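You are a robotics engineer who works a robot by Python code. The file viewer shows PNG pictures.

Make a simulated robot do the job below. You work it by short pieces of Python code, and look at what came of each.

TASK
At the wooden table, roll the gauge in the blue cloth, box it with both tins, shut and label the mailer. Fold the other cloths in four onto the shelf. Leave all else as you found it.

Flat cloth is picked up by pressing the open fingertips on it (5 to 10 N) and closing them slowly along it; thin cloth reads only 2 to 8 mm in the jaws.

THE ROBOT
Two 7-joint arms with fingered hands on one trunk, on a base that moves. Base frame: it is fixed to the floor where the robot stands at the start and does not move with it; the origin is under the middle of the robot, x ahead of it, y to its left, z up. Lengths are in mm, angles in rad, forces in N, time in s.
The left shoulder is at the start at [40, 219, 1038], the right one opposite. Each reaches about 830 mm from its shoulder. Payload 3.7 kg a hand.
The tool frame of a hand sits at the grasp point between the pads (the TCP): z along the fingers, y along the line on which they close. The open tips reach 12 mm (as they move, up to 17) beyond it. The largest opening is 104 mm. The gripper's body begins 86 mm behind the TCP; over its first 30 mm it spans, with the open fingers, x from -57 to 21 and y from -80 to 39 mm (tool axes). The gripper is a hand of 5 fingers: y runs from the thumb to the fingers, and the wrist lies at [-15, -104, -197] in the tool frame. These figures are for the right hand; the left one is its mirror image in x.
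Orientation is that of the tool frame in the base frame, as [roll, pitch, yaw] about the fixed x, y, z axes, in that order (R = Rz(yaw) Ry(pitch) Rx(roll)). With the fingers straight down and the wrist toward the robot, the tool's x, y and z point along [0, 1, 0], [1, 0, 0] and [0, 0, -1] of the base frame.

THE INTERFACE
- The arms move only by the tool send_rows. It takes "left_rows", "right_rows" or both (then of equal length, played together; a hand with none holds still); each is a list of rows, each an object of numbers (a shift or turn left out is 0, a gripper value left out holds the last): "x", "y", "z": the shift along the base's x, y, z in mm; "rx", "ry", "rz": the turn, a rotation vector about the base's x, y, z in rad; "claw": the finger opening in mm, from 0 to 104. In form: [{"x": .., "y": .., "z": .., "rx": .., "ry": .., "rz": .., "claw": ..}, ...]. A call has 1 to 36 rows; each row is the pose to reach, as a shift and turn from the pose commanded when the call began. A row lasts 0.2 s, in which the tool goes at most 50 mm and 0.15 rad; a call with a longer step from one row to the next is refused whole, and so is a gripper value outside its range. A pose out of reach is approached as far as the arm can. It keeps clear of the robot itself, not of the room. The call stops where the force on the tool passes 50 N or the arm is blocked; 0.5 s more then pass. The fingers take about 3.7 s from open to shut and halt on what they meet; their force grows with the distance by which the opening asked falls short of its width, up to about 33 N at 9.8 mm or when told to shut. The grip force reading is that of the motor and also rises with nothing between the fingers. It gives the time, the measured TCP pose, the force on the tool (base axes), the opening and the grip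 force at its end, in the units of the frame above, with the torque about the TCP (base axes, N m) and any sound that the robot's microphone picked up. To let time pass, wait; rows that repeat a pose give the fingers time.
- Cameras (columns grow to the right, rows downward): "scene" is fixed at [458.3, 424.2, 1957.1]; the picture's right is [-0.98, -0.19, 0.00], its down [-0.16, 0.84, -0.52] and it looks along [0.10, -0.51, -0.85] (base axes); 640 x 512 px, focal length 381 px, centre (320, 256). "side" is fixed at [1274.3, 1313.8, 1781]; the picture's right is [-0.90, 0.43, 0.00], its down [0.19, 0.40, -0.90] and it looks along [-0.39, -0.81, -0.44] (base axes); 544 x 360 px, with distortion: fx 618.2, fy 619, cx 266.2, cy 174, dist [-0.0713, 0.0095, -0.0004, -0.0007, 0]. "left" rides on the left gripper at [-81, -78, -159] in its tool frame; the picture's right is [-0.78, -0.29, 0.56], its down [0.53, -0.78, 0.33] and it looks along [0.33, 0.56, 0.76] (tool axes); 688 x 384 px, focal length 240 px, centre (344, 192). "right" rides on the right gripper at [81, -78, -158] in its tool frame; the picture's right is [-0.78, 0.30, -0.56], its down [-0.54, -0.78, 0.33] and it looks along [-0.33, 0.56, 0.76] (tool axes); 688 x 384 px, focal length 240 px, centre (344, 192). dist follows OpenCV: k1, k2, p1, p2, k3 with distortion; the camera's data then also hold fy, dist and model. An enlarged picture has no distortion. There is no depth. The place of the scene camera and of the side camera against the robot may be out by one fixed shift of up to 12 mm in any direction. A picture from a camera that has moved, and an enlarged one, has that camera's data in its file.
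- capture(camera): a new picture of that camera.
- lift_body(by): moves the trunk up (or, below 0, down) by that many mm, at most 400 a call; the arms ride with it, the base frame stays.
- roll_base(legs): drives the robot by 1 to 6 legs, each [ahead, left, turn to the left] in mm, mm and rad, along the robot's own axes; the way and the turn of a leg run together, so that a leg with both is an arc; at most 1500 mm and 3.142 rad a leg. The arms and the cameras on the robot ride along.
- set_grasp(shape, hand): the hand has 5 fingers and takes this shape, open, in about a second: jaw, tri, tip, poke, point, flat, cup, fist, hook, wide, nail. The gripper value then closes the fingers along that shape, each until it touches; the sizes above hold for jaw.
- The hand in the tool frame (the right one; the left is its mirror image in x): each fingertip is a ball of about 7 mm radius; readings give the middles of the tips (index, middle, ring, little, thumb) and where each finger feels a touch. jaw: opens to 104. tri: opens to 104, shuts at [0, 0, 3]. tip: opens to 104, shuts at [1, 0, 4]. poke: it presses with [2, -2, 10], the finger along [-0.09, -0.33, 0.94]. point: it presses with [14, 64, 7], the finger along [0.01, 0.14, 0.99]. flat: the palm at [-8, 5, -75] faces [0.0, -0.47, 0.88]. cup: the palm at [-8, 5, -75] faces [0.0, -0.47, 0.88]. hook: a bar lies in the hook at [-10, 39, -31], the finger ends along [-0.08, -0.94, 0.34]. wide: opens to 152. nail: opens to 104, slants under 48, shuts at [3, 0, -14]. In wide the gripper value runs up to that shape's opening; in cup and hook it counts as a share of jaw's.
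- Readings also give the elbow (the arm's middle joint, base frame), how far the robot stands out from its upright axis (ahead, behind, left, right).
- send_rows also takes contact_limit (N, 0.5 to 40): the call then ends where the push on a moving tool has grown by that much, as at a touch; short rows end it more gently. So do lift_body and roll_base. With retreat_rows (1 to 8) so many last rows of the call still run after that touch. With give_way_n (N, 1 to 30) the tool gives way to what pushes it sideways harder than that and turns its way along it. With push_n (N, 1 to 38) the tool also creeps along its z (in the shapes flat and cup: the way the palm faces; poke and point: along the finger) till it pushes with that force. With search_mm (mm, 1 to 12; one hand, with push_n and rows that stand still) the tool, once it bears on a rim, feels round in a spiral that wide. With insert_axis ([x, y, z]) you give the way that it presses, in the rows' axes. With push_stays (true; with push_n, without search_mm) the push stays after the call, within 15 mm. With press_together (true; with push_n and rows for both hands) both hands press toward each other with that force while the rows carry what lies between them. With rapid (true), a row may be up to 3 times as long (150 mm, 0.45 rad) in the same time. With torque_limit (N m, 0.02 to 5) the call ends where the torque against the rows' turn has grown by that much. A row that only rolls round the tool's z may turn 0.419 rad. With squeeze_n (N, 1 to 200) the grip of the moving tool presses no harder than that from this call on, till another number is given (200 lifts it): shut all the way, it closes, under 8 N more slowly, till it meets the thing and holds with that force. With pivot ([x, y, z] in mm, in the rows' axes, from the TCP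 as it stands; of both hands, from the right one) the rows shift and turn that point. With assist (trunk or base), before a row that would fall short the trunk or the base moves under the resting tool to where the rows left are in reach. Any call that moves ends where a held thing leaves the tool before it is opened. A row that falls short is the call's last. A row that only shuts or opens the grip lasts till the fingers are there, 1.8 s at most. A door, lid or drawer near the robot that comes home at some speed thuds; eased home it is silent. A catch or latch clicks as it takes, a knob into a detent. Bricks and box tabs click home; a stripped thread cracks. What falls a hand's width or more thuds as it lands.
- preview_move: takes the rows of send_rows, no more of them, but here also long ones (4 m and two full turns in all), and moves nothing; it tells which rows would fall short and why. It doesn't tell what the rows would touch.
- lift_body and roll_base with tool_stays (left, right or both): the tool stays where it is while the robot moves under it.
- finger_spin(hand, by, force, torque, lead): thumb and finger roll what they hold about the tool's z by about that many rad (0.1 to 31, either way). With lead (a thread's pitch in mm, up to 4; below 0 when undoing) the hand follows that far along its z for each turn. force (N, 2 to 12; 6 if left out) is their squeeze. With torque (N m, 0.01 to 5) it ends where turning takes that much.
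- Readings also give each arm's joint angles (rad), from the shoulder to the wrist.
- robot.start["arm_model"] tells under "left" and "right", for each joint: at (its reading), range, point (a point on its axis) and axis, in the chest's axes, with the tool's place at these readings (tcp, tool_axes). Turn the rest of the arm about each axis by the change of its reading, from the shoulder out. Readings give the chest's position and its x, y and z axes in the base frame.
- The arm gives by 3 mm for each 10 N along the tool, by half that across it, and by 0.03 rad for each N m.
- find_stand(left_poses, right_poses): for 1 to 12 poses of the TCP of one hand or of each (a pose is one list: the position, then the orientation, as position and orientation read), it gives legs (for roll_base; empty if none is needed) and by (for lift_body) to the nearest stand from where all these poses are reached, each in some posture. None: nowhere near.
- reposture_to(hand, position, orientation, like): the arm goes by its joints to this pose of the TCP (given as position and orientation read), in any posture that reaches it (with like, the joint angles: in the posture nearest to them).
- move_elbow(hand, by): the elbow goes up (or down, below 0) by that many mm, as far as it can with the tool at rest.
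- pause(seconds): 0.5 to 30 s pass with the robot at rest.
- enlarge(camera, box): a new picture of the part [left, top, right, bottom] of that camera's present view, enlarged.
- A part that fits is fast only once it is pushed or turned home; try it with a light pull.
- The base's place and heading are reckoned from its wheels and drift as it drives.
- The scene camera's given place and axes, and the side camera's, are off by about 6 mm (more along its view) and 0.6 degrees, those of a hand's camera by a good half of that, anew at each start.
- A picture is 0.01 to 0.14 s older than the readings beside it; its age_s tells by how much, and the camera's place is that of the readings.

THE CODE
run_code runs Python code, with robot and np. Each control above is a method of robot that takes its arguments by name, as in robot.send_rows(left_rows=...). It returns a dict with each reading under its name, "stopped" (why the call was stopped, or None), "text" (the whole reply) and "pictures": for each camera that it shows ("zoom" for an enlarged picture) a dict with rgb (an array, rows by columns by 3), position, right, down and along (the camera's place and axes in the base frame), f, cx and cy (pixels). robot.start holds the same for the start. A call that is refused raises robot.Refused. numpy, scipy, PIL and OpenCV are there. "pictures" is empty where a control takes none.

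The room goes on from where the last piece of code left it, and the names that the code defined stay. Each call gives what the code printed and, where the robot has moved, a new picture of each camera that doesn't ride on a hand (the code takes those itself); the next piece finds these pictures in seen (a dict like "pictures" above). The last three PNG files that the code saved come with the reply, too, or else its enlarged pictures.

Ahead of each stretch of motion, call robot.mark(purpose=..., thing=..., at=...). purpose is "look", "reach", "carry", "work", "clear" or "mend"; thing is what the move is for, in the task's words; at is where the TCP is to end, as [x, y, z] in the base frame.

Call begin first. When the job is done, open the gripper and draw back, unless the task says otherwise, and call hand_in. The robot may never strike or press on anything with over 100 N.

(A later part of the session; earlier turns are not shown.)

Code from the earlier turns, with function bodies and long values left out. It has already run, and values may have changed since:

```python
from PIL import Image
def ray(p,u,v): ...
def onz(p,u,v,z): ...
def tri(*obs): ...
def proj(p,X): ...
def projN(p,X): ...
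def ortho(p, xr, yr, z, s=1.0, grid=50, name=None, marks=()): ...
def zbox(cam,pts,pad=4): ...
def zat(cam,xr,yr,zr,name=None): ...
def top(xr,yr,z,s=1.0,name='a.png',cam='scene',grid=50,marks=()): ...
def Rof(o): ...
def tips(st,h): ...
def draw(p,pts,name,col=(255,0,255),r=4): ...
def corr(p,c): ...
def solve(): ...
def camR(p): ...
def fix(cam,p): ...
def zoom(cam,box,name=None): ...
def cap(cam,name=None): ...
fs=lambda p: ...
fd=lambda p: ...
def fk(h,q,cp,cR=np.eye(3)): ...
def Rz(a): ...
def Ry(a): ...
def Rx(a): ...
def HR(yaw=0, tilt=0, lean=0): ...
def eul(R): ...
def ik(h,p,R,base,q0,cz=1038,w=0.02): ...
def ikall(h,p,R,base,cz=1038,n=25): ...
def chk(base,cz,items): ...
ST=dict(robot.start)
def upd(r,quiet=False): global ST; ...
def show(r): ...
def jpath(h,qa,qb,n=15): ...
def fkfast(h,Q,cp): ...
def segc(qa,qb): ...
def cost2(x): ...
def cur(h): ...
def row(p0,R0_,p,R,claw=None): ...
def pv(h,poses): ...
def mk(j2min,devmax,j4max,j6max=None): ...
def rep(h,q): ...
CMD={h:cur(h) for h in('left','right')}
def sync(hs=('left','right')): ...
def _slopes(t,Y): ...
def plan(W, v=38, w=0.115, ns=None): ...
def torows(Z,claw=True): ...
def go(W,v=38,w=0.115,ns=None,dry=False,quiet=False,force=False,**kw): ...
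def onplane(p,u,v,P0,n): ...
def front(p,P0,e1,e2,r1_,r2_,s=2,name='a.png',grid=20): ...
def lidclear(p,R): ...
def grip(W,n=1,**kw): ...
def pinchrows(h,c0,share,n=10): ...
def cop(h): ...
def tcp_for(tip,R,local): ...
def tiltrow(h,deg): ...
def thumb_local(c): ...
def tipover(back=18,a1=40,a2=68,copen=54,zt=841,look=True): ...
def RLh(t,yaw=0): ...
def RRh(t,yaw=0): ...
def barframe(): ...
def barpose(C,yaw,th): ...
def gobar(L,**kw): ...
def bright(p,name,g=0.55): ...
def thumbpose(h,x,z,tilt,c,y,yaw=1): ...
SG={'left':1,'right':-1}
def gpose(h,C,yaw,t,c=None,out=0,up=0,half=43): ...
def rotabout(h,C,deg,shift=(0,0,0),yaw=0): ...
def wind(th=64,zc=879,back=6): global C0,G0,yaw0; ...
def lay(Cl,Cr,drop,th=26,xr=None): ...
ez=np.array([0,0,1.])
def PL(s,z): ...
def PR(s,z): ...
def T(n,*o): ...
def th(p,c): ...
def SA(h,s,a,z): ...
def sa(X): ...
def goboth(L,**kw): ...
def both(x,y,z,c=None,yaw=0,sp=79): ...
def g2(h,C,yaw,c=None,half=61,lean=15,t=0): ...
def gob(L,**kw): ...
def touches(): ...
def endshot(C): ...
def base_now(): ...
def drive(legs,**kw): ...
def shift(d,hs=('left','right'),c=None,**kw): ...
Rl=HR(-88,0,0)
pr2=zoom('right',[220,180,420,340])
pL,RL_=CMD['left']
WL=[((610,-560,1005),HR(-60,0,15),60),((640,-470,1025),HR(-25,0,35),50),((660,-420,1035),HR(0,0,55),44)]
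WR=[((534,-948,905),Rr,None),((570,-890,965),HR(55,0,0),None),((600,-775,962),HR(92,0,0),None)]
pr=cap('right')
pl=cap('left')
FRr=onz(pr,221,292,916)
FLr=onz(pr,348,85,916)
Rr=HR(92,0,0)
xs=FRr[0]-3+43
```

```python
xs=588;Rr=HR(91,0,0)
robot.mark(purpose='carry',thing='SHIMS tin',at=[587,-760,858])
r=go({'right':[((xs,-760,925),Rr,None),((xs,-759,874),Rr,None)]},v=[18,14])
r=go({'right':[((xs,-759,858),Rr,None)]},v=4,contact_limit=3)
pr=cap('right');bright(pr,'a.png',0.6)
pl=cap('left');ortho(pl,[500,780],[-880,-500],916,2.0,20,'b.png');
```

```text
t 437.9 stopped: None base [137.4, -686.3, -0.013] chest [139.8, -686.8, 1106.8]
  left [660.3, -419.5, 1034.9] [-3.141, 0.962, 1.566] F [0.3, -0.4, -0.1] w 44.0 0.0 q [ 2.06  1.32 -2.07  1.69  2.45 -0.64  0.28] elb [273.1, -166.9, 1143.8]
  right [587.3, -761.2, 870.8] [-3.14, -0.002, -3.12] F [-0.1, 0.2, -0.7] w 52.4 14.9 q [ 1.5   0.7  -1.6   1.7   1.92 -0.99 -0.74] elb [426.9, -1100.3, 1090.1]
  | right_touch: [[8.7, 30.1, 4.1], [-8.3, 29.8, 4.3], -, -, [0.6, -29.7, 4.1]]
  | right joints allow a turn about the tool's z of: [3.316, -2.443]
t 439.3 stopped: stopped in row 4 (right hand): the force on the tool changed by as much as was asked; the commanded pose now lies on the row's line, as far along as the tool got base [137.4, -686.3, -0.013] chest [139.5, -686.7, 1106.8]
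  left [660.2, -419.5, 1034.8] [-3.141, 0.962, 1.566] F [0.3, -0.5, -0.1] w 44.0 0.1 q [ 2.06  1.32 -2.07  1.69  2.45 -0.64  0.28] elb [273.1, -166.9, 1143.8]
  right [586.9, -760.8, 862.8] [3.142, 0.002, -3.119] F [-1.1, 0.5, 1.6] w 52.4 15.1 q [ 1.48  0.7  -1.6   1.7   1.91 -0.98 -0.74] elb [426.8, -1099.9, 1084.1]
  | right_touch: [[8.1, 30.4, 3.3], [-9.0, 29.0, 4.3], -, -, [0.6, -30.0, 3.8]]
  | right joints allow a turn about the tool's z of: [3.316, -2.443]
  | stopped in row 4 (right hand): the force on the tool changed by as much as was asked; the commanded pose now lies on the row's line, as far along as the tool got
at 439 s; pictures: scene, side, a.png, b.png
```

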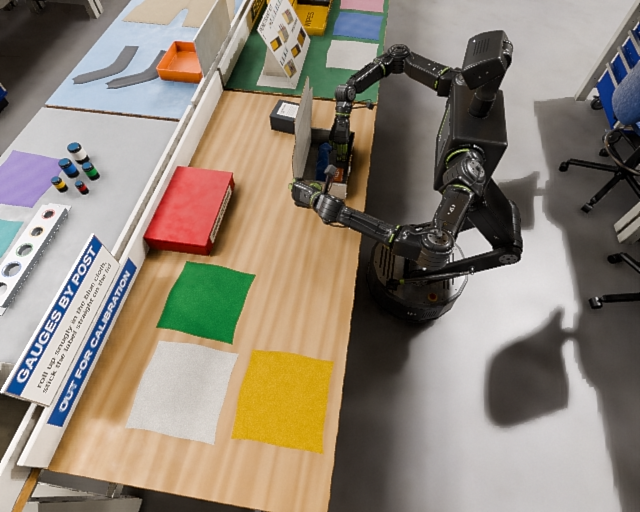

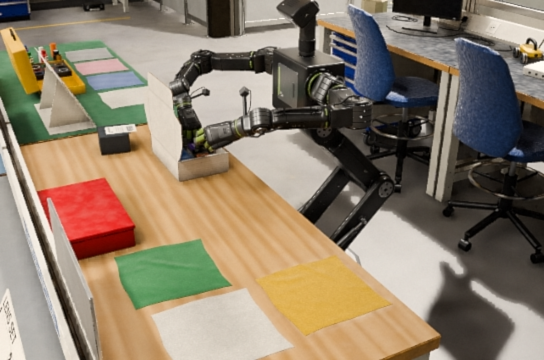

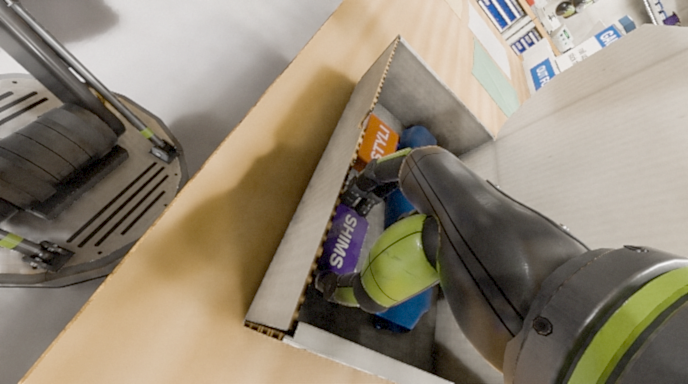

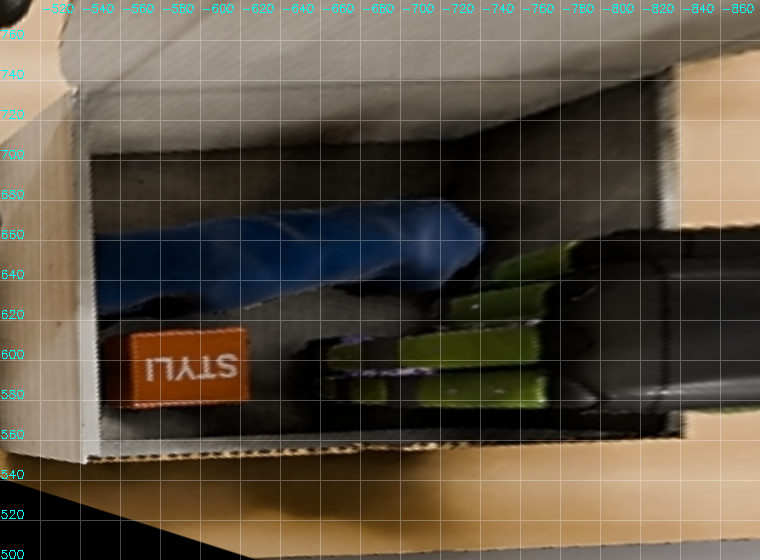

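```python
print(ST['right_contact_force'],ST['right_ft_torque'])
pr2=zoom('right',[270,160,440,340]);bright(pr2,'a.png',0.45)
pc=zat('scene',[540,700],[-830,-700],[840,920]);bright(pc,'b.png',0.45)
pl2=zoom('left',[470,190,630,310]);bright(pl2,'c.png',0.45)
```

```text
[-1.1, 0.5, 1.6] [-0.01, -0.11, 0.02]
at 439 s; pictures: a.png, b.png, c.png
```

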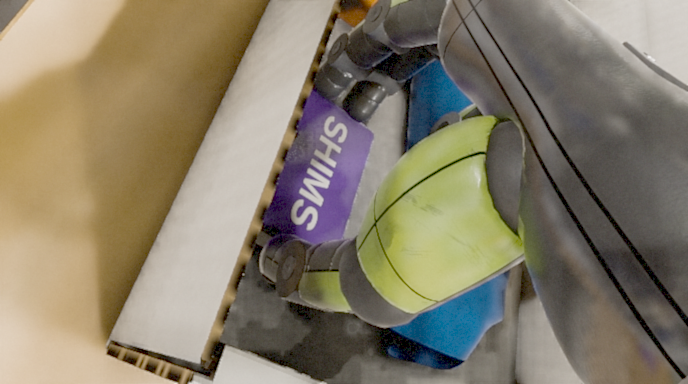

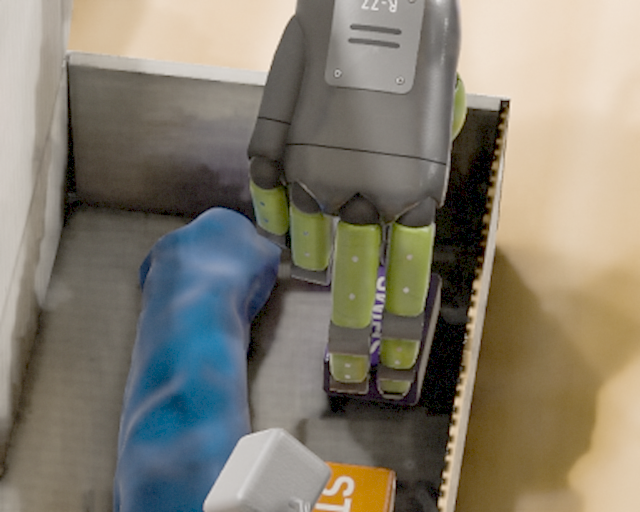

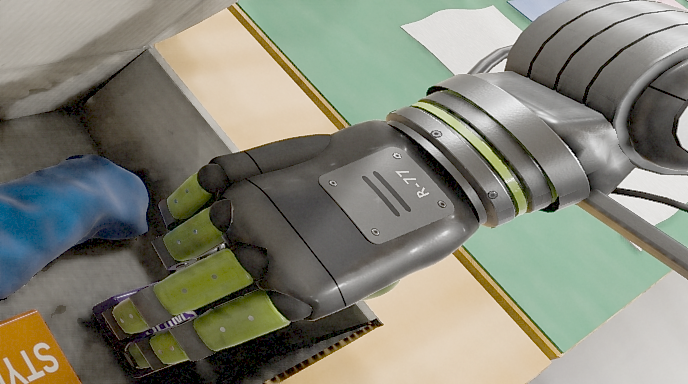

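```python
pR,RR_=CMD['right']
robot.mark(purpose='clear',thing='SHIMS tin',at=[587,-761,960])
r=go({'right':[(pR+[0,0,0.3],RR_,70),(pR+[0,0,45],RR_,70),(pR+[0,-4,105],RR_,66),((610,-850,1005),HR(55,0,-15),58),((640,-915,1025),HR(25,0,-35),50),((662,-945,1035),HR(2,0,-55),44)]},ns=[3,2,2,1,1,1],v=28,w=0.125)
pr=cap('right');bright(pr,'a.png',0.8)
pl=cap('left');bright(pl,'b.png',0.8)
pc=zat('scene',[540,740],[-830,-530],[840,900]);bright(pc,'c.png',0.5)
```

```text
t 445.6 stopped: None base [137.4, -686.3, -0.013] chest [139.2, -687.6, 1107.4]
  left [660.1, -420.4, 1035.3] [-3.141, 0.962, 1.566] F [0.2, -0.4, 0.0] w 44.0 0.1 q [ 2.06  1.32 -2.06  1.69  2.45 -0.64  0.28] elb [274.1, -166.9, 1144.2]
  right [662.0, -946.5, 1034.5] [3.138, -0.965, 1.612] F [-0.2, 0.2, -0.3] w 44.2 0.1 q [ 1.6   1.27 -1.52  1.65  2.28 -0.74  0.37] elb [283.2, -1206.1, 1112.0]
  | right joints allow a turn about the tool's z of: [2.269, -1.92]
at 446 s; pictures: scene, side, a.png, b.png, c.png
```

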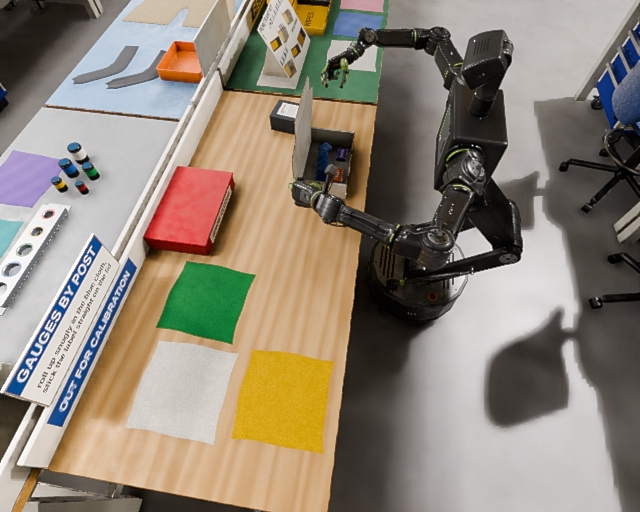

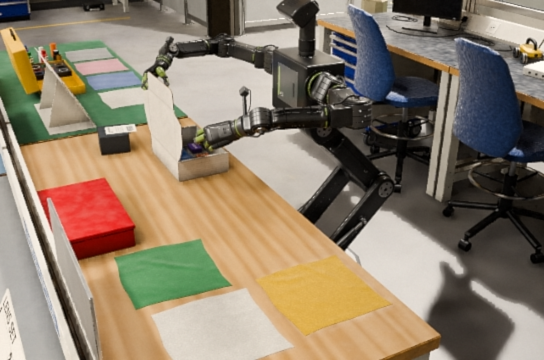

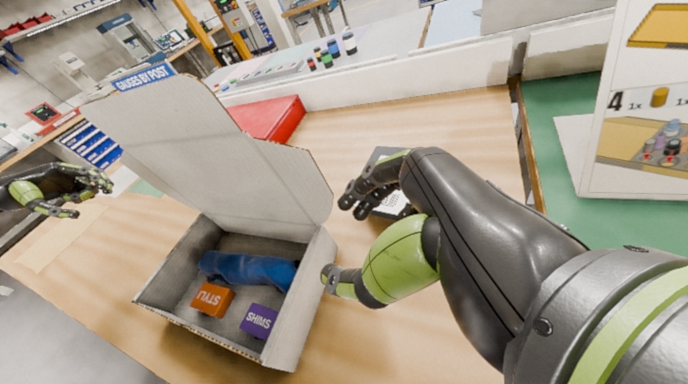

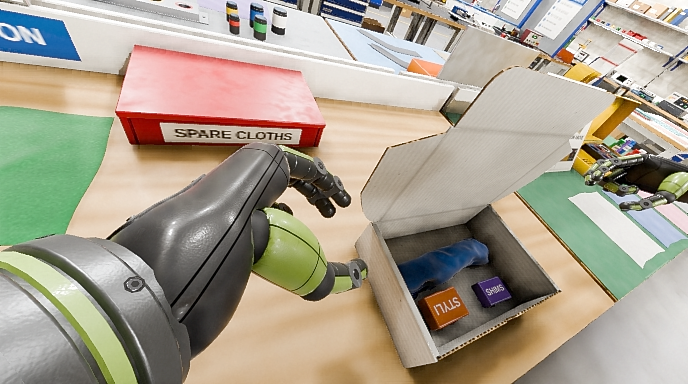

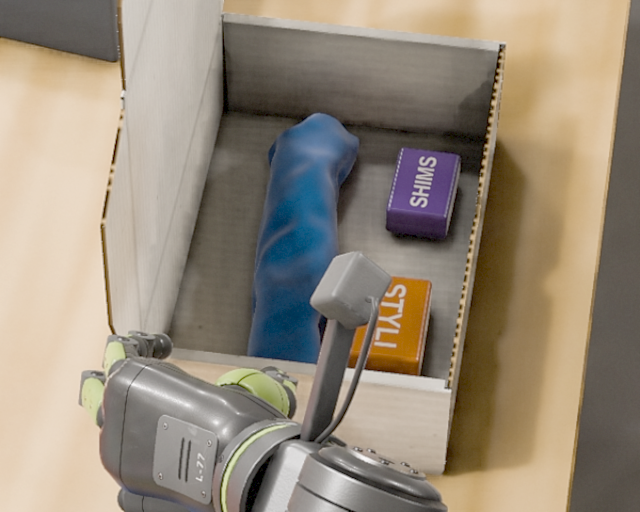

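```python
pl2=zoom('left',[340,50,580,280]);pr2=zoom('right',[150,60,400,290])
BLt=onz(pl,373,222,916);FLt=onz(pl,439,361,916);BRt=onz(pr,322,226,916);FRt=onz(pr,262,366,916);print(BLt.round(1),FLt.round(1),BRt.round(1),FRt.round(1))
ey=Rz(1.7)@np.array([0,1,0.]);ex=Rz(1.7)@np.array([1,0,0.])
front(pl2,np.r_[BLt[:2],0]-ex*1.5,-ey,ez,[-90,170],[900,1180],2.2,'a.png',20)
front(pr2,np.r_[BRt[:2],0]-ex*1.5,-ey,ez,[-170,90],[900,1180],2.2,'b.png',20)
```

```text
[ 734.9 -538.9  916. ] [ 548.4 -545.3  916. ] [ 729.7 -836.7  916. ] [ 550.4 -841.3  916. ]
at 446 s; pictures: a.png, b.png
```

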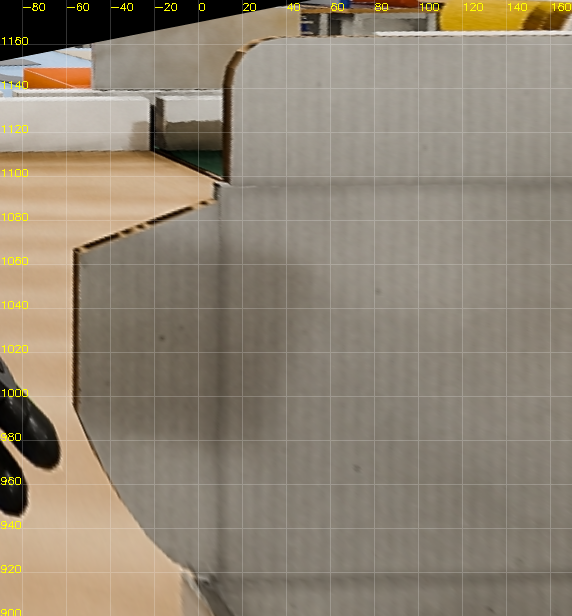

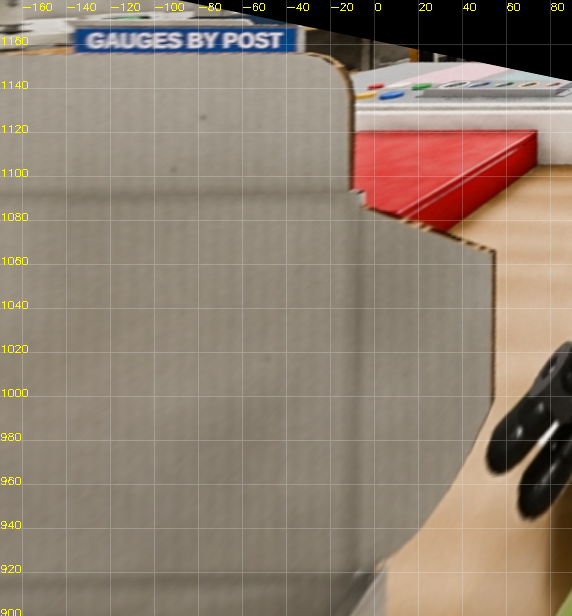

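```python
CR={'left':np.array([733.5,-549,1030.]),'right':np.array([732.,-829,1030.])}
def wing(h,phi,psi,c=None,d=49,back=0,lean=55):
    s=SG[h];u=Rz(1.7+s*phi)@np.array([0,s*1.,0]);R=HR(1.7+s*psi,0,s*lean)
    return (CR[h]+u*d-R[:,2]*(3.5+back),R,c)
fold=[(15,22),(45,45),(75,62),(105,75)]
W={h:[wing(h,0,0,34,back=62),wing(h,0,0,30,back=30),wing(h,0,0,28)] for h in CR}
print(go({h:W[h]+[wing(h,a,b) for a,b in fold] for h in CR},v=40,dry=True))
robot.mark(purpose='reach',thing='mailer',at=[float(v) for v in W['left'][-1][0]])
r=go({h:W[h][:2] for h in CR},v=[22,14])
pl=zoom('left',[270,110,500,300]);bright(pl,'a.png',0.8)
pr=zoom('right',[190,110,420,300]);bright(pr,'b.png',0.8)
pc=zat('scene',[690,770],[-900,-440],[1020,1080]);bright(pc,'c.png',0.7)
```

```text
rows 18 every row is in reach
True
t 448.1 stopped: None base [137.4, -686.3, -0.013] chest [140.1, -687.8, 1104.2]
  left [731.4, -472.4, 1049.1] [-3.135, 0.96, 1.597] F [0.1, -0.4, -0.1] w 30.0 0.0 q [ 1.98  1.05 -2.01  1.51  2.47 -0.56  0.37] elb [346.0, -205.0, 1166.0]
  right [734.5, -905.9, 1049.3] [3.141, -0.962, 1.603] F [-0.3, 0.2, -0.2] w 30.2 0.0 q [ 1.67  1.01 -1.56  1.4   2.26 -0.74  0.42] elb [355.1, -1168.9, 1122.9]
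  | left joints allow a turn about the tool's z of: [1.571, -2.094]
  | right joints allow a turn about the tool's z of: [1.92, -1.396]
at 448 s; pictures: scene, side, a.png, b.png, c.png
```

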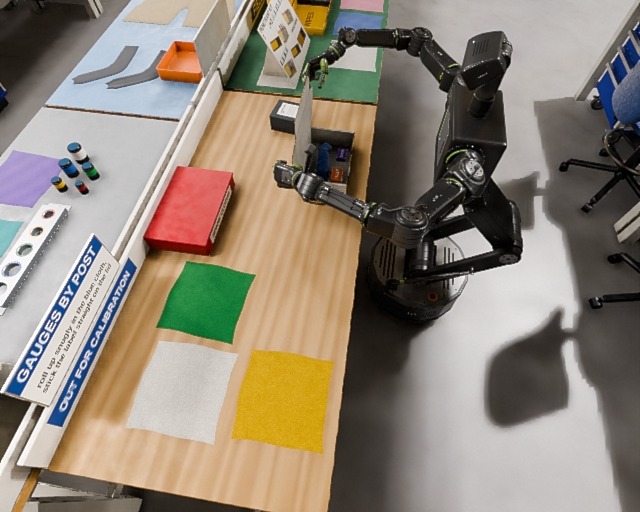

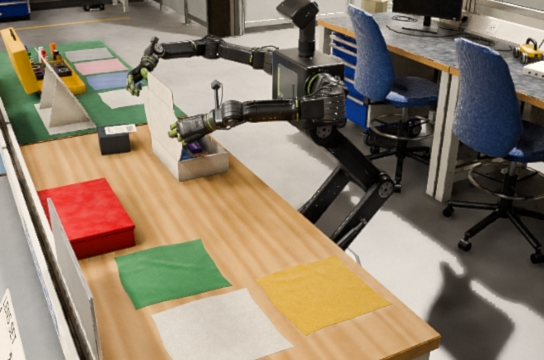

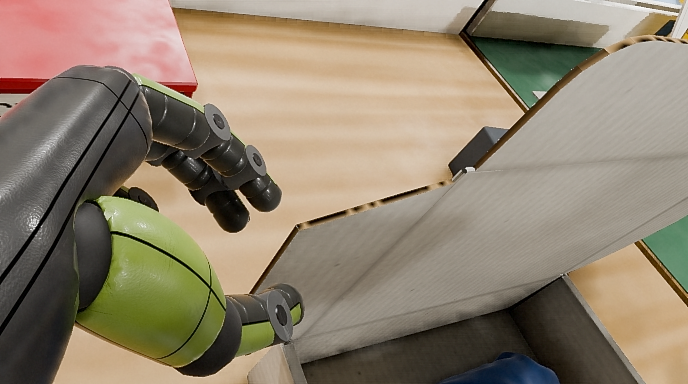

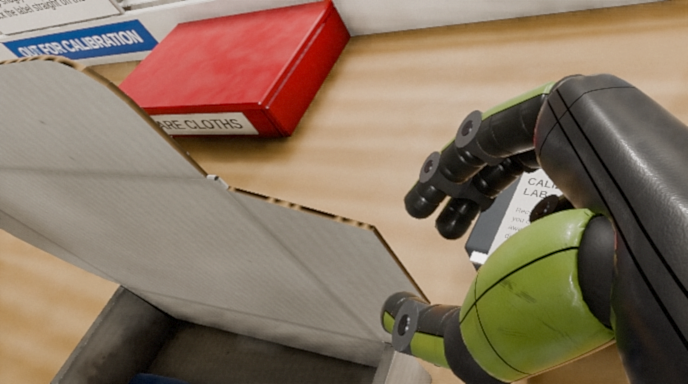

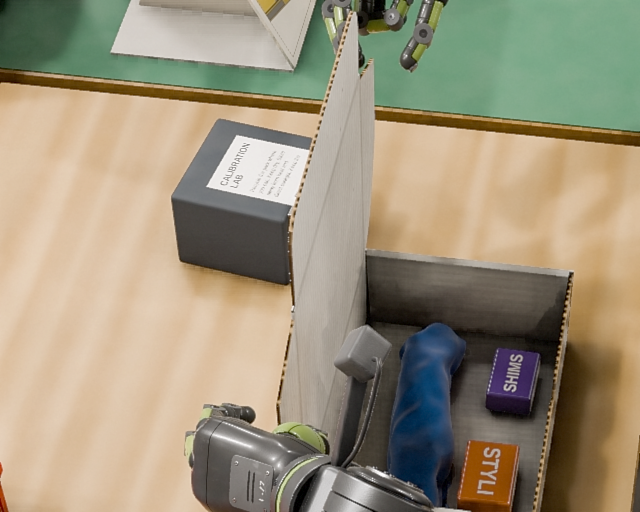

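```python
def uvz(pz,pfull,u,v):
    o,d=ray(pfull,u,v);return proj(pz,o+d*300)
Image.fromarray(np.hstack([pl2['rgb'],pr2['rgb']])).save('a.png');print(pl2['rgb'].shape,pr2['rgb'].shape)
```

```text
(384, 688, 3) (384, 688, 3)
at 448 s; pictures: a.png
```

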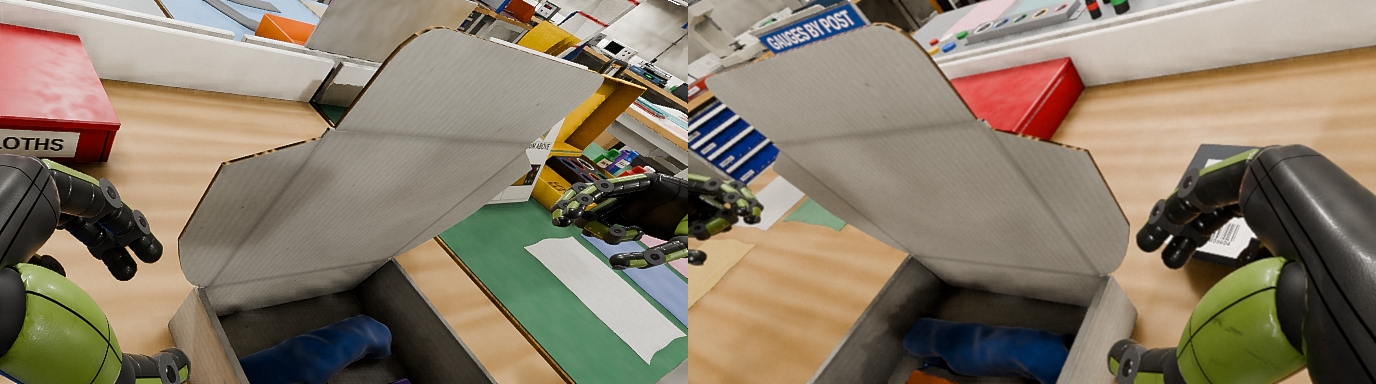

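```python
T('L wing corner',(pl2,220,163),(pl,297,224));T('L crease top',(pl2,328,127),(pl,455,174))
T('R wing corner',(pr2,1089-688,150),(pr,376,226));T('R crease top',(pr2,986-688,121),(pr,219,178))
```

```text
L wing corner [ 733. -483. 1065.] [0.9, 0.9] dist from pinch 304
L crease top [ 726. -534. 1102.] [1.1, 1.1] dist from pinch 358
R wing corner [ 741. -882. 1057.] [0.4, 0.4] dist from pinch 702
R crease top [ 738. -818. 1085.] [0.0, 0.0] dist from pinch 639
at 448 s; pictures: none, as the robot has not moved
```

```python
CR['right']=np.array([737.5,-823,1026.]);CR['left']=np.array([734.5,-548,1030.])
r=go({h:[wing(h,0,0,26)] for h in CR},v=12)
r=go({h:[wing(h,0,0,0)] for h in CR},ns=[5],squeeze_n=8);touches()
print(ST['left_ft_torque'],ST['right_ft_torque'])
robot.mark(purpose='work',thing='mailer',at=[float(v) for v in wing('left',105,75)[0]])
r=go({h:[wing(h,a,b) for a,b in fold[:2]] for h in CR},v=10,w=0.1);touches()
print(ST['left_ft_torque'],ST['right_ft_torque'])
pc=zat('scene',[560,770],[-900,-440],[900,1160]);bright(pc,'c.png',0.7)
```

```text
t 449.4 stopped: None base [137.4, -686.3, -0.013] chest [140.3, -687.8, 1104.2]
  left [733.1, -495.6, 1031.6] [-3.135, 0.96, 1.597] F [0.2, -0.4, 0.0] w 26.0 0.0 q [ 1.95  1.02 -2.02  1.54  2.44 -0.48  0.41] elb [355.1, -211.0, 1164.0]
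  right [739.6, -875.5, 1027.1] [3.141, -0.962, 1.604] F [-0.5, 0.3, -0.2] w 26.0 0.1 q [ 1.63  0.97 -1.58  1.44  2.22 -0.65  0.46] elb [367.0, -1160.0, 1116.1]
  | left joints allow a turn about the tool's z of: [1.571, -2.094]
  | right joints allow a turn about the tool's z of: [1.92, -1.396]
t 452.3 stopped: None base [137.4, -686.3, -0.013] chest [140.1, -687.8, 1104.2]
  left [733.0, -495.7, 1031.7] [-3.135, 0.96, 1.597] F [0.0, -0.5, 0.0] w 6.4 7.9 q [ 1.95  1.02 -2.02  1.54  2.44 -0.48  0.41] elb [355.1, -211.0, 1164.0]
  right [739.6, -875.7, 1027.8] [3.141, -0.962, 1.604] F [-0.4, 0.0, 0.3] w 5.0 7.9 q [ 1.63  0.97 -1.58  1.44  2.22 -0.65  0.47] elb [367.0, -1160.0, 1117.0]
  | left_mean force: [0.12, -0.35, -0.02]
  | left_touch: [[-7.5, 1.8, 3.4], [7.9, 2.0, 2.2], -, -, [-0.8, -0.7, 1.9]]
  | right_mean force: [-0.5, 0.36, -0.11]
  | right_touch: [[9.2, 3.1, 2.2], [-9.3, 3.3, 2.3], -, -, [-0.6, 0.2, 1.9]]
  | left joints allow a turn about the tool's z of: [1.571, -2.094]
  | right joints allow a turn about the tool's z of: [1.92, -1.396]
left [[735.0, -502.7, 1035.9], [734.9, -492.9, 1024.0], [732.3, -497.7, 1031.3]]
right [[742.5, -868.5, 1034.1], [743.0, -879.0, 1018.9], [739.8, -874.5, 1026.2]]
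[0.02, 0.03, 0.04] [-0.11, -0.14, -0.14]
t 456.1 stopped: None base [137.4, -686.3, -0.013] chest [139.9, -687.7, 1106.4]
  left [697.7, -507.7, 1032.1] [3.129, 0.96, 2.376] F [0.8, 5.9, -1.8] w 4.5 7.9 q [ 1.15  0.95 -0.97  2.17  0.53 -1.37  2.23] elb [369.0, -222.9, 1036.9]
  right [701.9, -864.0, 1028.0] [3.142, -0.967, 0.812] F [0.4, -5.1, -0.2] w 5.6 8.0 q [ 1.89  0.99 -1.87  2.13  0.61 -1.02  2.6 ] elb [353.1, -1165.0, 1161.1]
  | left_touch: [[-7.6, 2.4, 1.9], [10.6, 4.9, 4.4], -, -, [0.7, 0.2, 2.7]]
  | right_touch: [[6.9, 3.1, 2.5], [-9.4, 4.8, 3.3], -, -, [-0.2, 1.0, 2.1]]
  | left joints allow a turn about the tool's z of: [6.283, -1.222]
  | right joints allow a turn about the tool's z of: [1.222, -1.222]
left [[703.6, -510.0, 1037.3], [699.3, -502.4, 1020.9], [699.2, -508.8, 1030.0]]
right [[708.3, -861.8, 1032.3], [703.6, -869.2, 1018.4], [703.7, -863.5, 1026.6]]
[0.04, -0.01, 0.02] [-0.16, -0.16, -0.08]
at 456 s; pictures: scene, side, c.png
```

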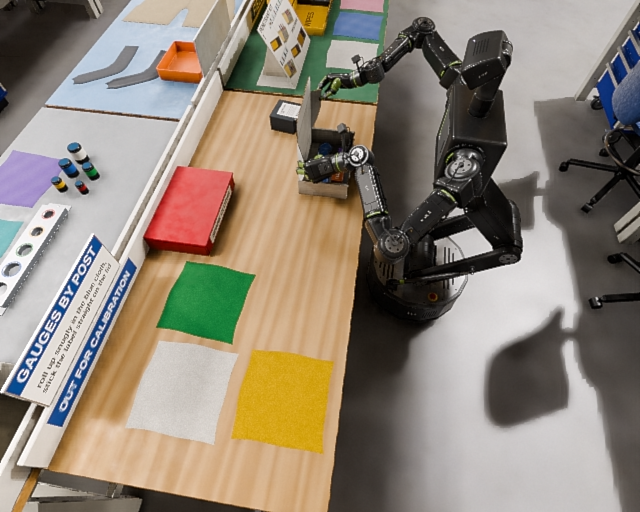

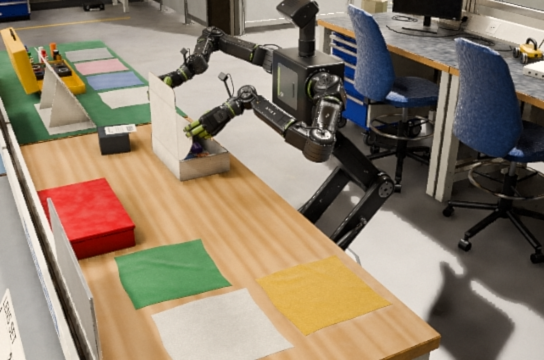

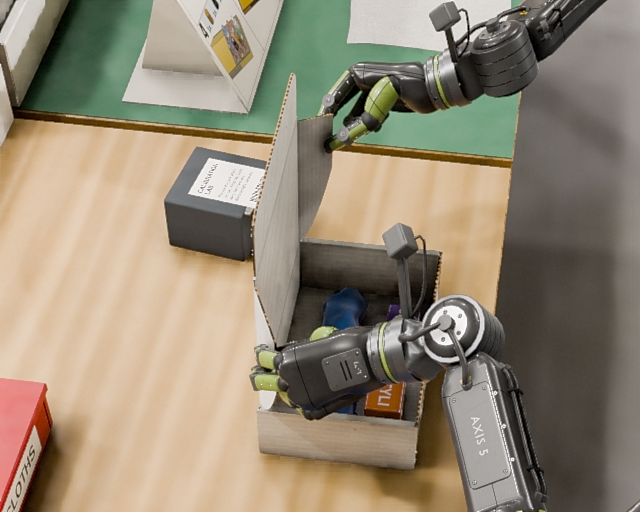

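```python
r=go({h:[wing(h,a,b) for a,b in [(80,60),(115,74)]] for h in CR},v=9,w=0.1);touches()
print(ST['left_ft_torque'],ST['right_ft_torque'])
pc=zat('scene',[560,770],[-900,-440],[900,1160]);bright(pc,'c.png',0.7)
pl=cap('left');bright(pl,'a.png',0.8)
pr=cap('right');bright(pr,'b.png',0.8)
```

```text
t 458.4 stopped: None base [137.4, -686.3, -0.013] chest [139.6, -687.6, 1107.6]
  left [688.2, -565.2, 1033.4] [3.139, 0.972, 2.9] F [-1.0, 6.4, -0.6] w 3.1 8.6 q [ 1.59  0.52 -1.51  2.05  0.54 -2.02  2.92] elb [468.2, -334.0, 1116.1]
  right [689.4, -808.2, 1030.4] [3.132, -0.972, 0.309] F [0.2, -6.4, 2.5] w 4.2 7.8 q [ 1.74  0.51 -1.68  2.05  0.64 -1.86  3.01] elb [455.0, -1049.0, 1154.8]
  | left_touch: [[-11.1, 7.1, 6.5], [4.9, 3.6, 9.8], -, -, [-1.6, -6.5, -9.4]]
  | right_touch: [[10.6, 8.4, 8.2], [-4.3, 3.4, 11.0], -, -, [2.4, -4.4, -5.5]]
  | left joints allow a turn about the tool's z of: [6.283, 0.0]
  | right joints allow a turn about the tool's z of: [0.175, -2.618]
left [[701.2, -561.1, 1038.9], [694.2, -563.0, 1023.8], [680.0, -569.9, 1040.0]]
right [[704.1, -812.4, 1034.6], [696.8, -809.5, 1020.7], [685.0, -804.9, 1035.5]]
[0.11, -0.03, 0.31] [-0.15, -0.22, -0.31]
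at 458 s; pictures: scene, side, c.png, a.png, b.png
```

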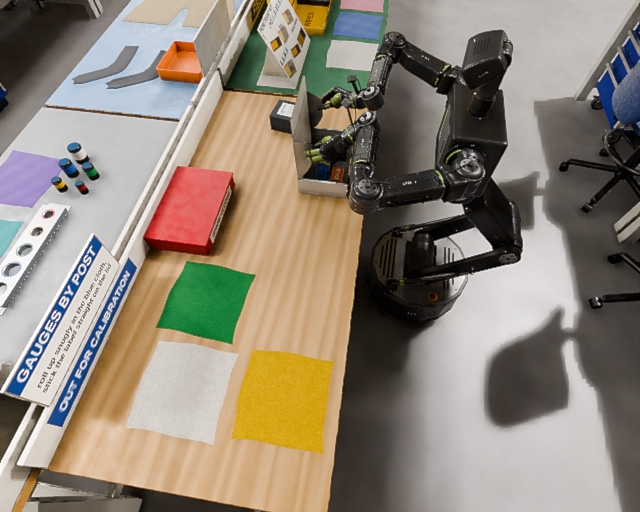

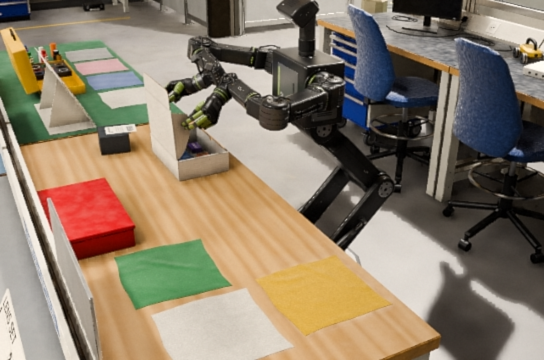

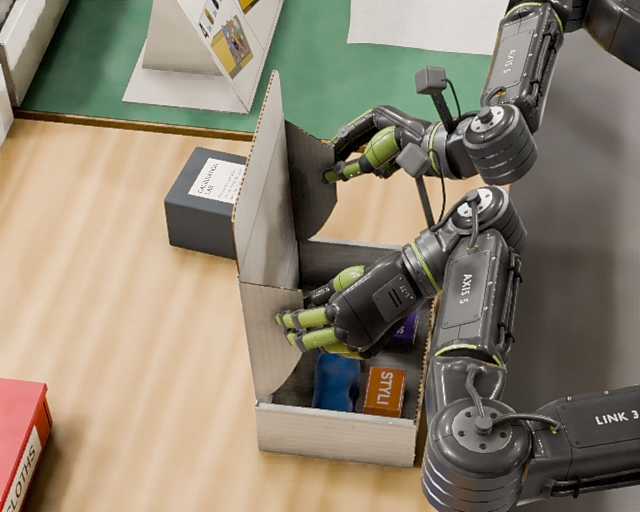

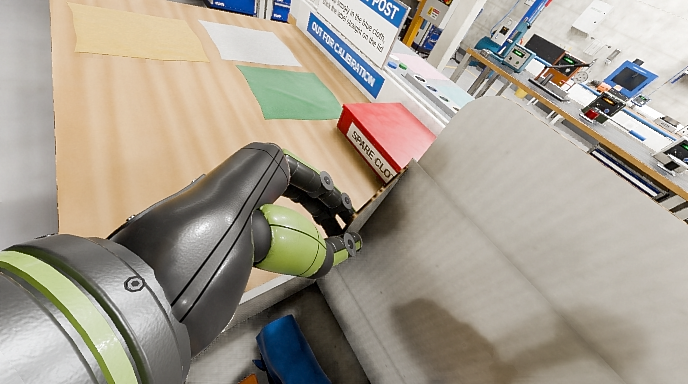

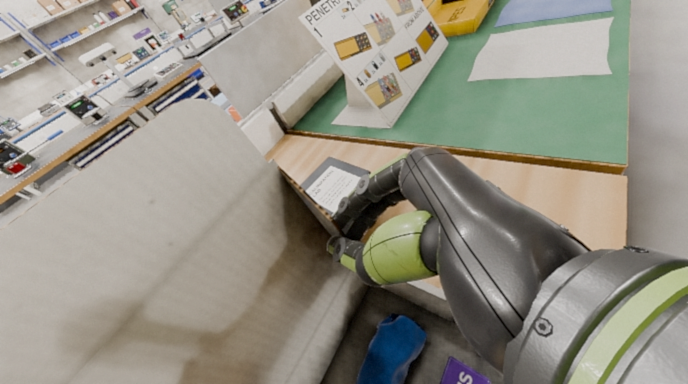

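```python
r=grip({'left':34,'right':34},n=3);touches()
print(ST['left_ft_torque'],ST['right_ft_torque'])
pc=zat('scene',[560,770],[-900,-440],[900,1160]);bright(pc,'c.png',0.7)
pl=cap('left');bright(pl,'a.png',0.8)
pr=cap('right');bright(pr,'b.png',0.8)
```

```text
t 460.3 stopped: None base [137.4, -686.3, -0.013] chest [140.0, -687.9, 1107.6]
  left [687.7, -568.2, 1032.6] [3.139, 0.964, 2.883] F [0.1, 1.9, 0.3] w 33.9 0.0 q [ 1.59  0.52 -1.51  2.05  0.55 -2.01  2.92] elb [468.2, -334.0, 1116.1]
  right [689.3, -805.1, 1028.1] [3.139, -0.962, 0.317] F [-0.5, -2.2, -0.9] w 35.0 0.1 q [ 1.74  0.51 -1.68  2.05  0.64 -1.86  3.  ] elb [455.8, -1048.0, 1154.1]
  | left_mean force: [-0.04, 2.49, 0.11]
  | left_touch: [[-9.2, 19.7, 6.1], [7.8, 16.0, 6.9], -, -, -]
  | right_mean force: [-0.66, -2.63, 0.52]
  | right_touch: [[10.9, 19.5, 5.7], -, -, -, -]
  | left joints allow a turn about the tool's z of: [6.283, 0.0]
  | right joints allow a turn about the tool's z of: [0.175, -2.618]
left [[702.6, -551.8, 1036.7], [692.9, -553.0, 1022.3]]
right [[705.7, -820.3, 1033.8]]
[0.05, -0.04, 0.05] [-0.1, -0.19, -0.07]
at 460 s; pictures: scene, side, c.png, a.png, b.png
```

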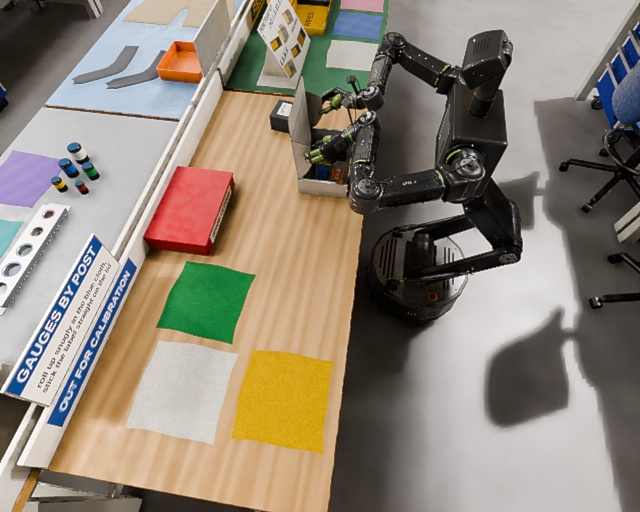

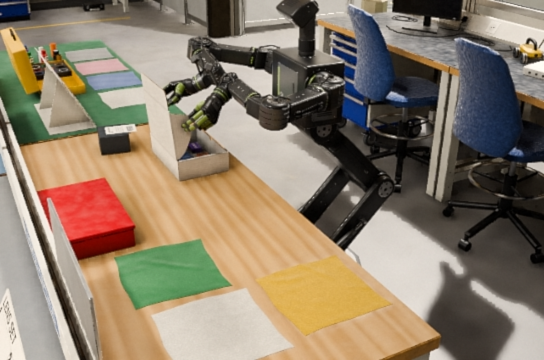

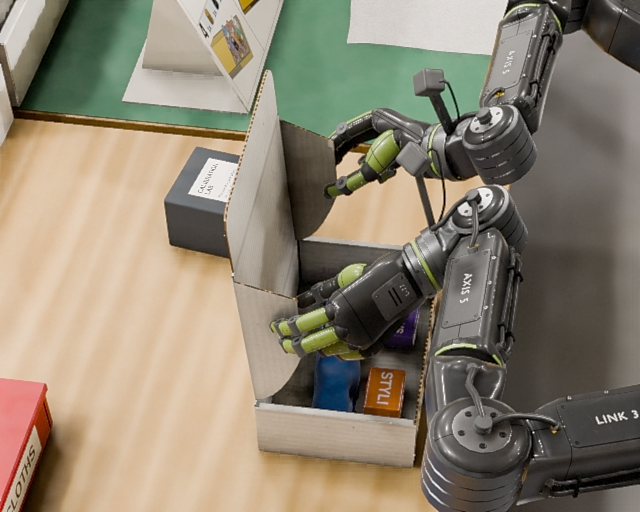

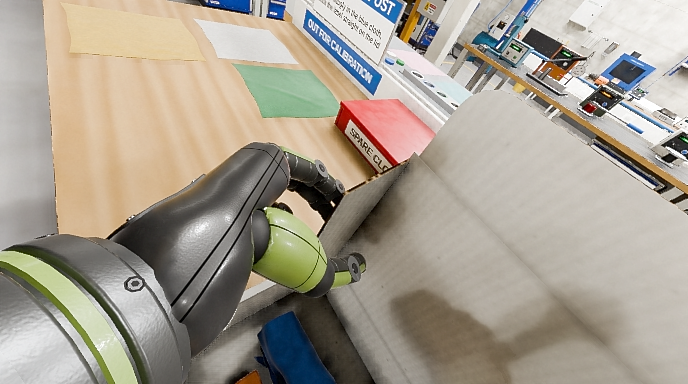

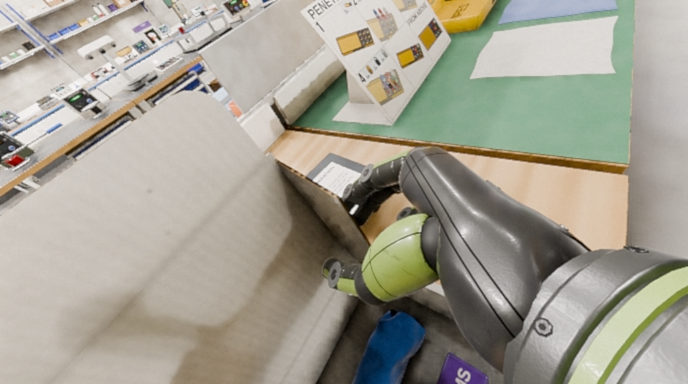

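```python
ps=zat('side',[640,780],[-840,-520],[900,1170]);bright(ps,'a.png',0.9)
pc=zat('scene',[660,780],[-600,-500],[900,1120]);bright(pc,'b.png',0.8)
print(tips(ST,'left').round(1));print(tips(ST,'right').round(1))
```

```text
[[ 701.2 -546.3 1037.1]
 [ 691.8 -546.  1023.1]
 [ 628.8 -559.2 1043.4]
 [ 616.6 -558.1 1039.4]
 [ 683.9 -592.6 1030.7]]
[[ 704.7 -825.5 1032.8]
 [ 694.8 -829.3 1018.4]
 [ 629.7 -817.1 1040.1]
 [ 618.  -819.1 1033.2]
 [ 683.8 -781.  1026.2]]
at 460 s; pictures: a.png, b.png
```

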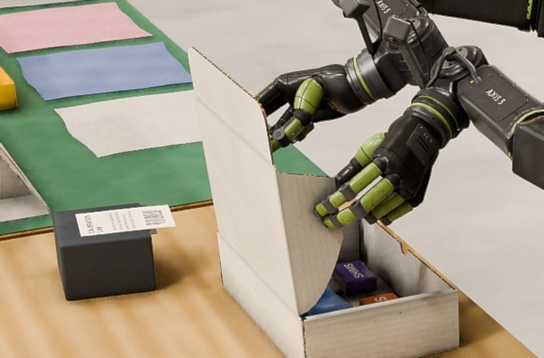

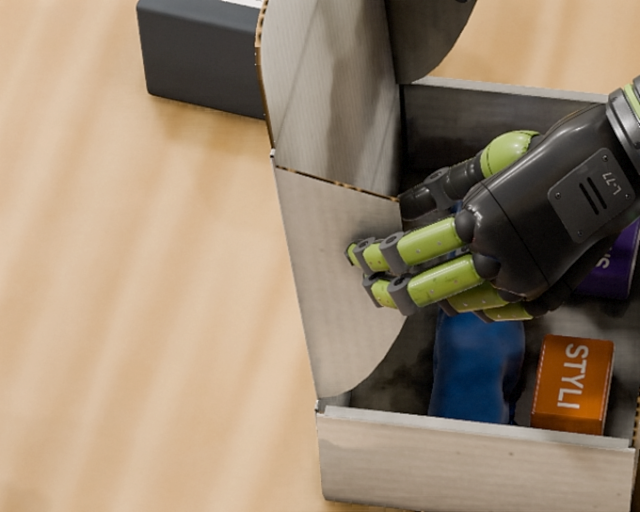

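```python
A=T('crease top',(ps,276,172),(pc,275,166));B=T('wing corner',(ps,335,178),(pc,400,198));Hh=T('hinge',(ps,301,316),(pc,316,402));I=T('index',(ps,321,211),(pc,357,253))
print('theta',np.degrees(np.arctan2(A[2]-Hh[2],Hh[0]-A[0])).round(1),'told-world',(tips(ST,'left')[0]-I).round(1))
HG={'left':np.array([734.5,-548,916.]),'right':np.array([737.5,-823,912.])}
def lidax(th):
    c,s=np.cos(np.radians(th)),np.sin(np.radians(th));return -ex*c+ez*s,-ex*s-ez*c
def wpose(h,th,r_,d_,inw,psi,lean,c=None,tilt=0):
    s=SG[h];er,ed=lidax(th);R=HR(1.7+s*psi,tilt,s*lean)
    return (HG[h]+er*r_+ed*d_-ey*s*inw-R[:,2]*3.5,R,c)
for psi,lean in[(66,55),(60,55),(60,45),(62,40),(55,55)]:
    W={h:[wpose(h,97,110,50,5,68,55),wpose(h,80,110,50,5,(66+psi)/2,(55+lean)/2),wpose(h,58,110,50,4,psi,lean),wpose(h,38,110,50,3,psi,lean)] for h in HG}
    print(psi,lean);go(W,v=16,dry=True)
```

```text
crease top [ 744. -538. 1089.] [0.3, 0.3] dist from pinch 360
wing corner [ 678. -545. 1070.] [1.3, 1.3] dist from pinch 374
hinge [ 728. -533.  920.] [0.2, 0.2] dist from pinch 381
index [ 699. -532. 1040.] [1.0, 1.0] dist from pinch 358
theta 95.2 told-world [  1.9 -14.1  -3. ]
66 55
rows 11 every row is in reach
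60 55
rows 11 every row is in reach
60 45
rows 11 every row is in reach
62 40
rows 11 every row is in reach
55 55
rows 11 every row is in reach
at 460 s; pictures: scene, side
```

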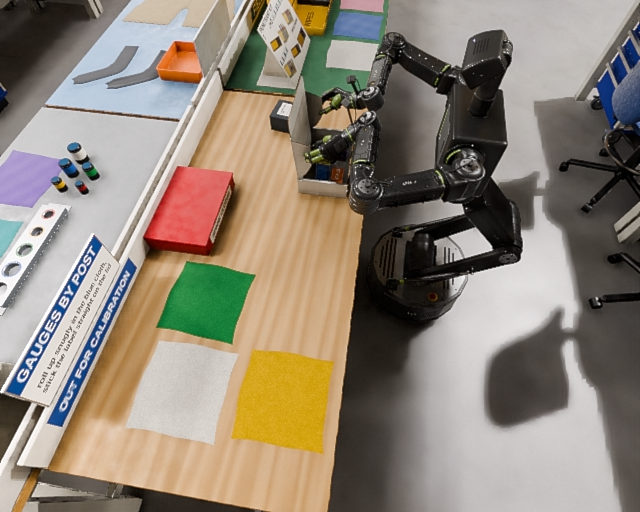

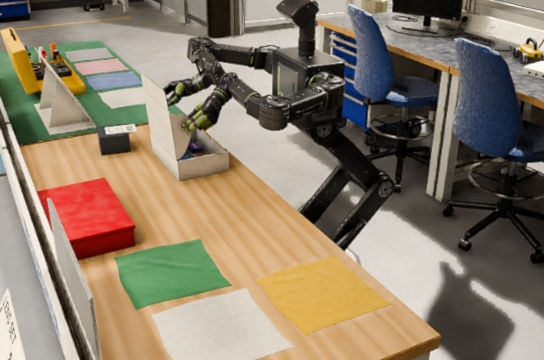

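```python
HG={'left':np.array([732.5,-548,915.]),'right':np.array([737.,-823,911.])}
robot.mark(purpose='work',thing='mailer',at=[float(v) for v in wpose('left',38,111,45,4,66,55)[0]])
r=go({h:[wpose(h,95,111,45.5,7,70,55,0)] for h in HG},ns=[8],squeeze_n=8);touches()
r=go({h:[wpose(h,82,111,45.5,7,68,55),wpose(h,68,111,45.5,7,67,55),wpose(h,54,111,45.5,6,66,55)] for h in HG},v=10);touches()
ps=zat('side',[540,760],[-840,-520],[880,1120]);bright(ps,'a.png',0.9)
pc=zat('scene',[540,760],[-860,-500],[900,1120]);bright(pc,'b.png',0.8)
```

```text
t 462.6 stopped: None base [137.4, -686.3, -0.013] chest [140.0, -687.9, 1107.6]
  left [694.3, -554.5, 1031.7] [-3.141, 0.958, 2.816] F [0.3, 1.5, -0.3] w 23.2 8.3 q [ 1.59  0.6  -1.5   2.08  0.54 -1.9   2.84] elb [455.0, -309.0, 1115.1]
  right [698.3, -819.2, 1027.8] [-3.138, -0.962, 0.376] F [-0.2, -1.8, -0.2] w 22.7 8.0 q [ 1.74  0.6  -1.68  2.07  0.61 -1.74  2.93] elb [443.2, -1071.9, 1150.9]
  | left_touch: [[-8.7, 11.8, 3.9], [7.9, 8.4, 3.8], -, -, -]
  | right_touch: [[8.8, 10.9, 5.2], -, -, -, -]
  | left joints allow a turn about the tool's z of: [6.283, -0.349]
  | right joints allow a turn about the tool's z of: [0.524, -2.269]
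left [[705.8, -545.9, 1036.6], [695.6, -546.1, 1023.0]]
right [[711.0, -825.9, 1032.0]]
t 464.9 stopped: None base [137.4, -686.3, -0.013] chest [138.1, -688.0, 1104.4]
  left [626.8, -554.8, 981.9] [3.141, 0.969, 2.75] F [-0.7, 1.9, 3.5] w 10.9 8.0 q [ 1.5   0.66 -1.59  2.34  0.43 -1.99  2.98] elb [444.0, -293.0, 1085.1]
  right [630.1, -822.9, 977.6] [-3.142, -0.969, 0.445] F [-2.5, -2.7, 2.5] w 10.1 8.1 q [ 1.6   0.68 -1.72  2.33  0.46 -1.85  3.02] elb [432.0, -1094.0, 1110.3]
  | left_touch: [[-9.3, 6.3, 5.2], [6.1, 3.9, 7.8], -, -, [0.1, -1.0, -1.1]]
  | right_touch: [[10.6, 7.2, 4.7], -, -, -, [-0.5, -2.0, 0.0]]
  | left joints allow a turn about the tool's z of: [2.443, 0.0]
  | right joints allow a turn about the tool's z of: [0.349, -2.793]
left [[638.0, -552.6, 986.6], [631.0, -552.3, 972.5], [625.5, -555.4, 982.4]]
right [[642.1, -825.2, 983.7], [629.0, -821.2, 977.2]]
at 465 s; pictures: scene, side, a.png, b.png
```

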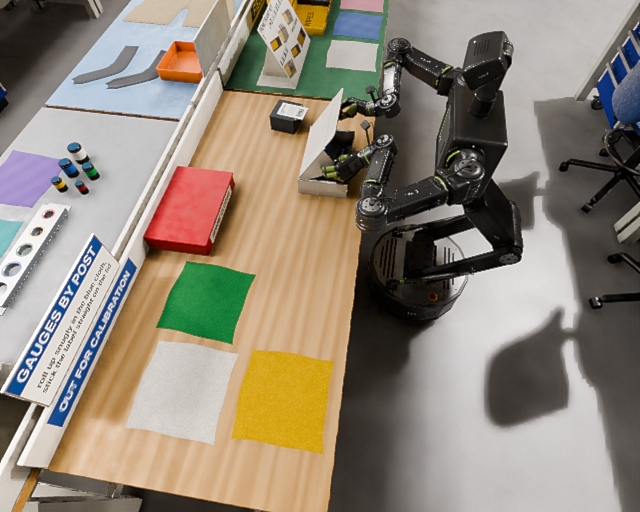

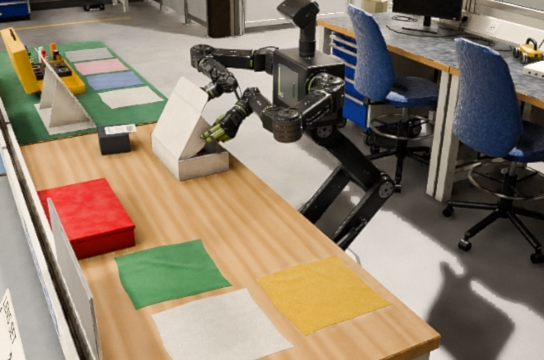

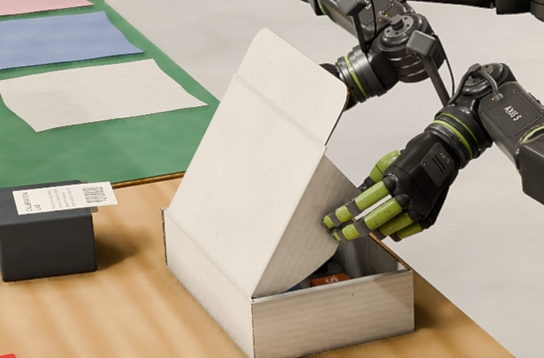

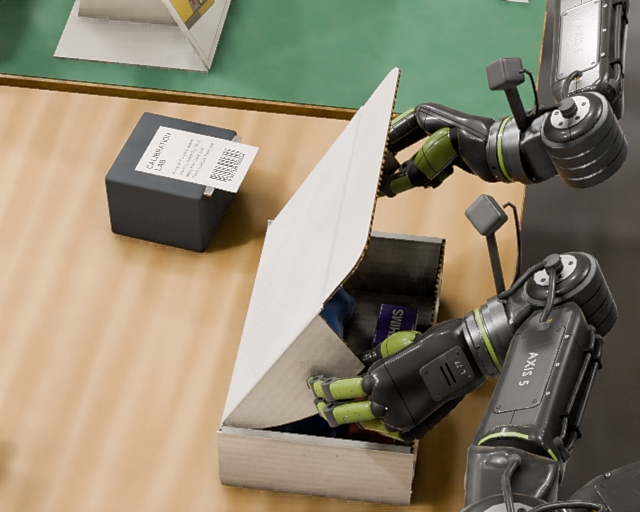

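```python
ps=zat('side',[610,740],[-550,-525],[900,1010]);bright(ps,'a.png',0.9)
pl=cap('left');bright(pl,'b.png',0.6)
pr=cap('right');bright(pr,'c.png',0.6)
print(ST['left_ft_torque'],ST['right_ft_torque'])
```

```text
[0.06, -0.04, 0.12] [-0.1, -0.24, -0.15]
at 465 s; pictures: a.png, b.png, c.png
```

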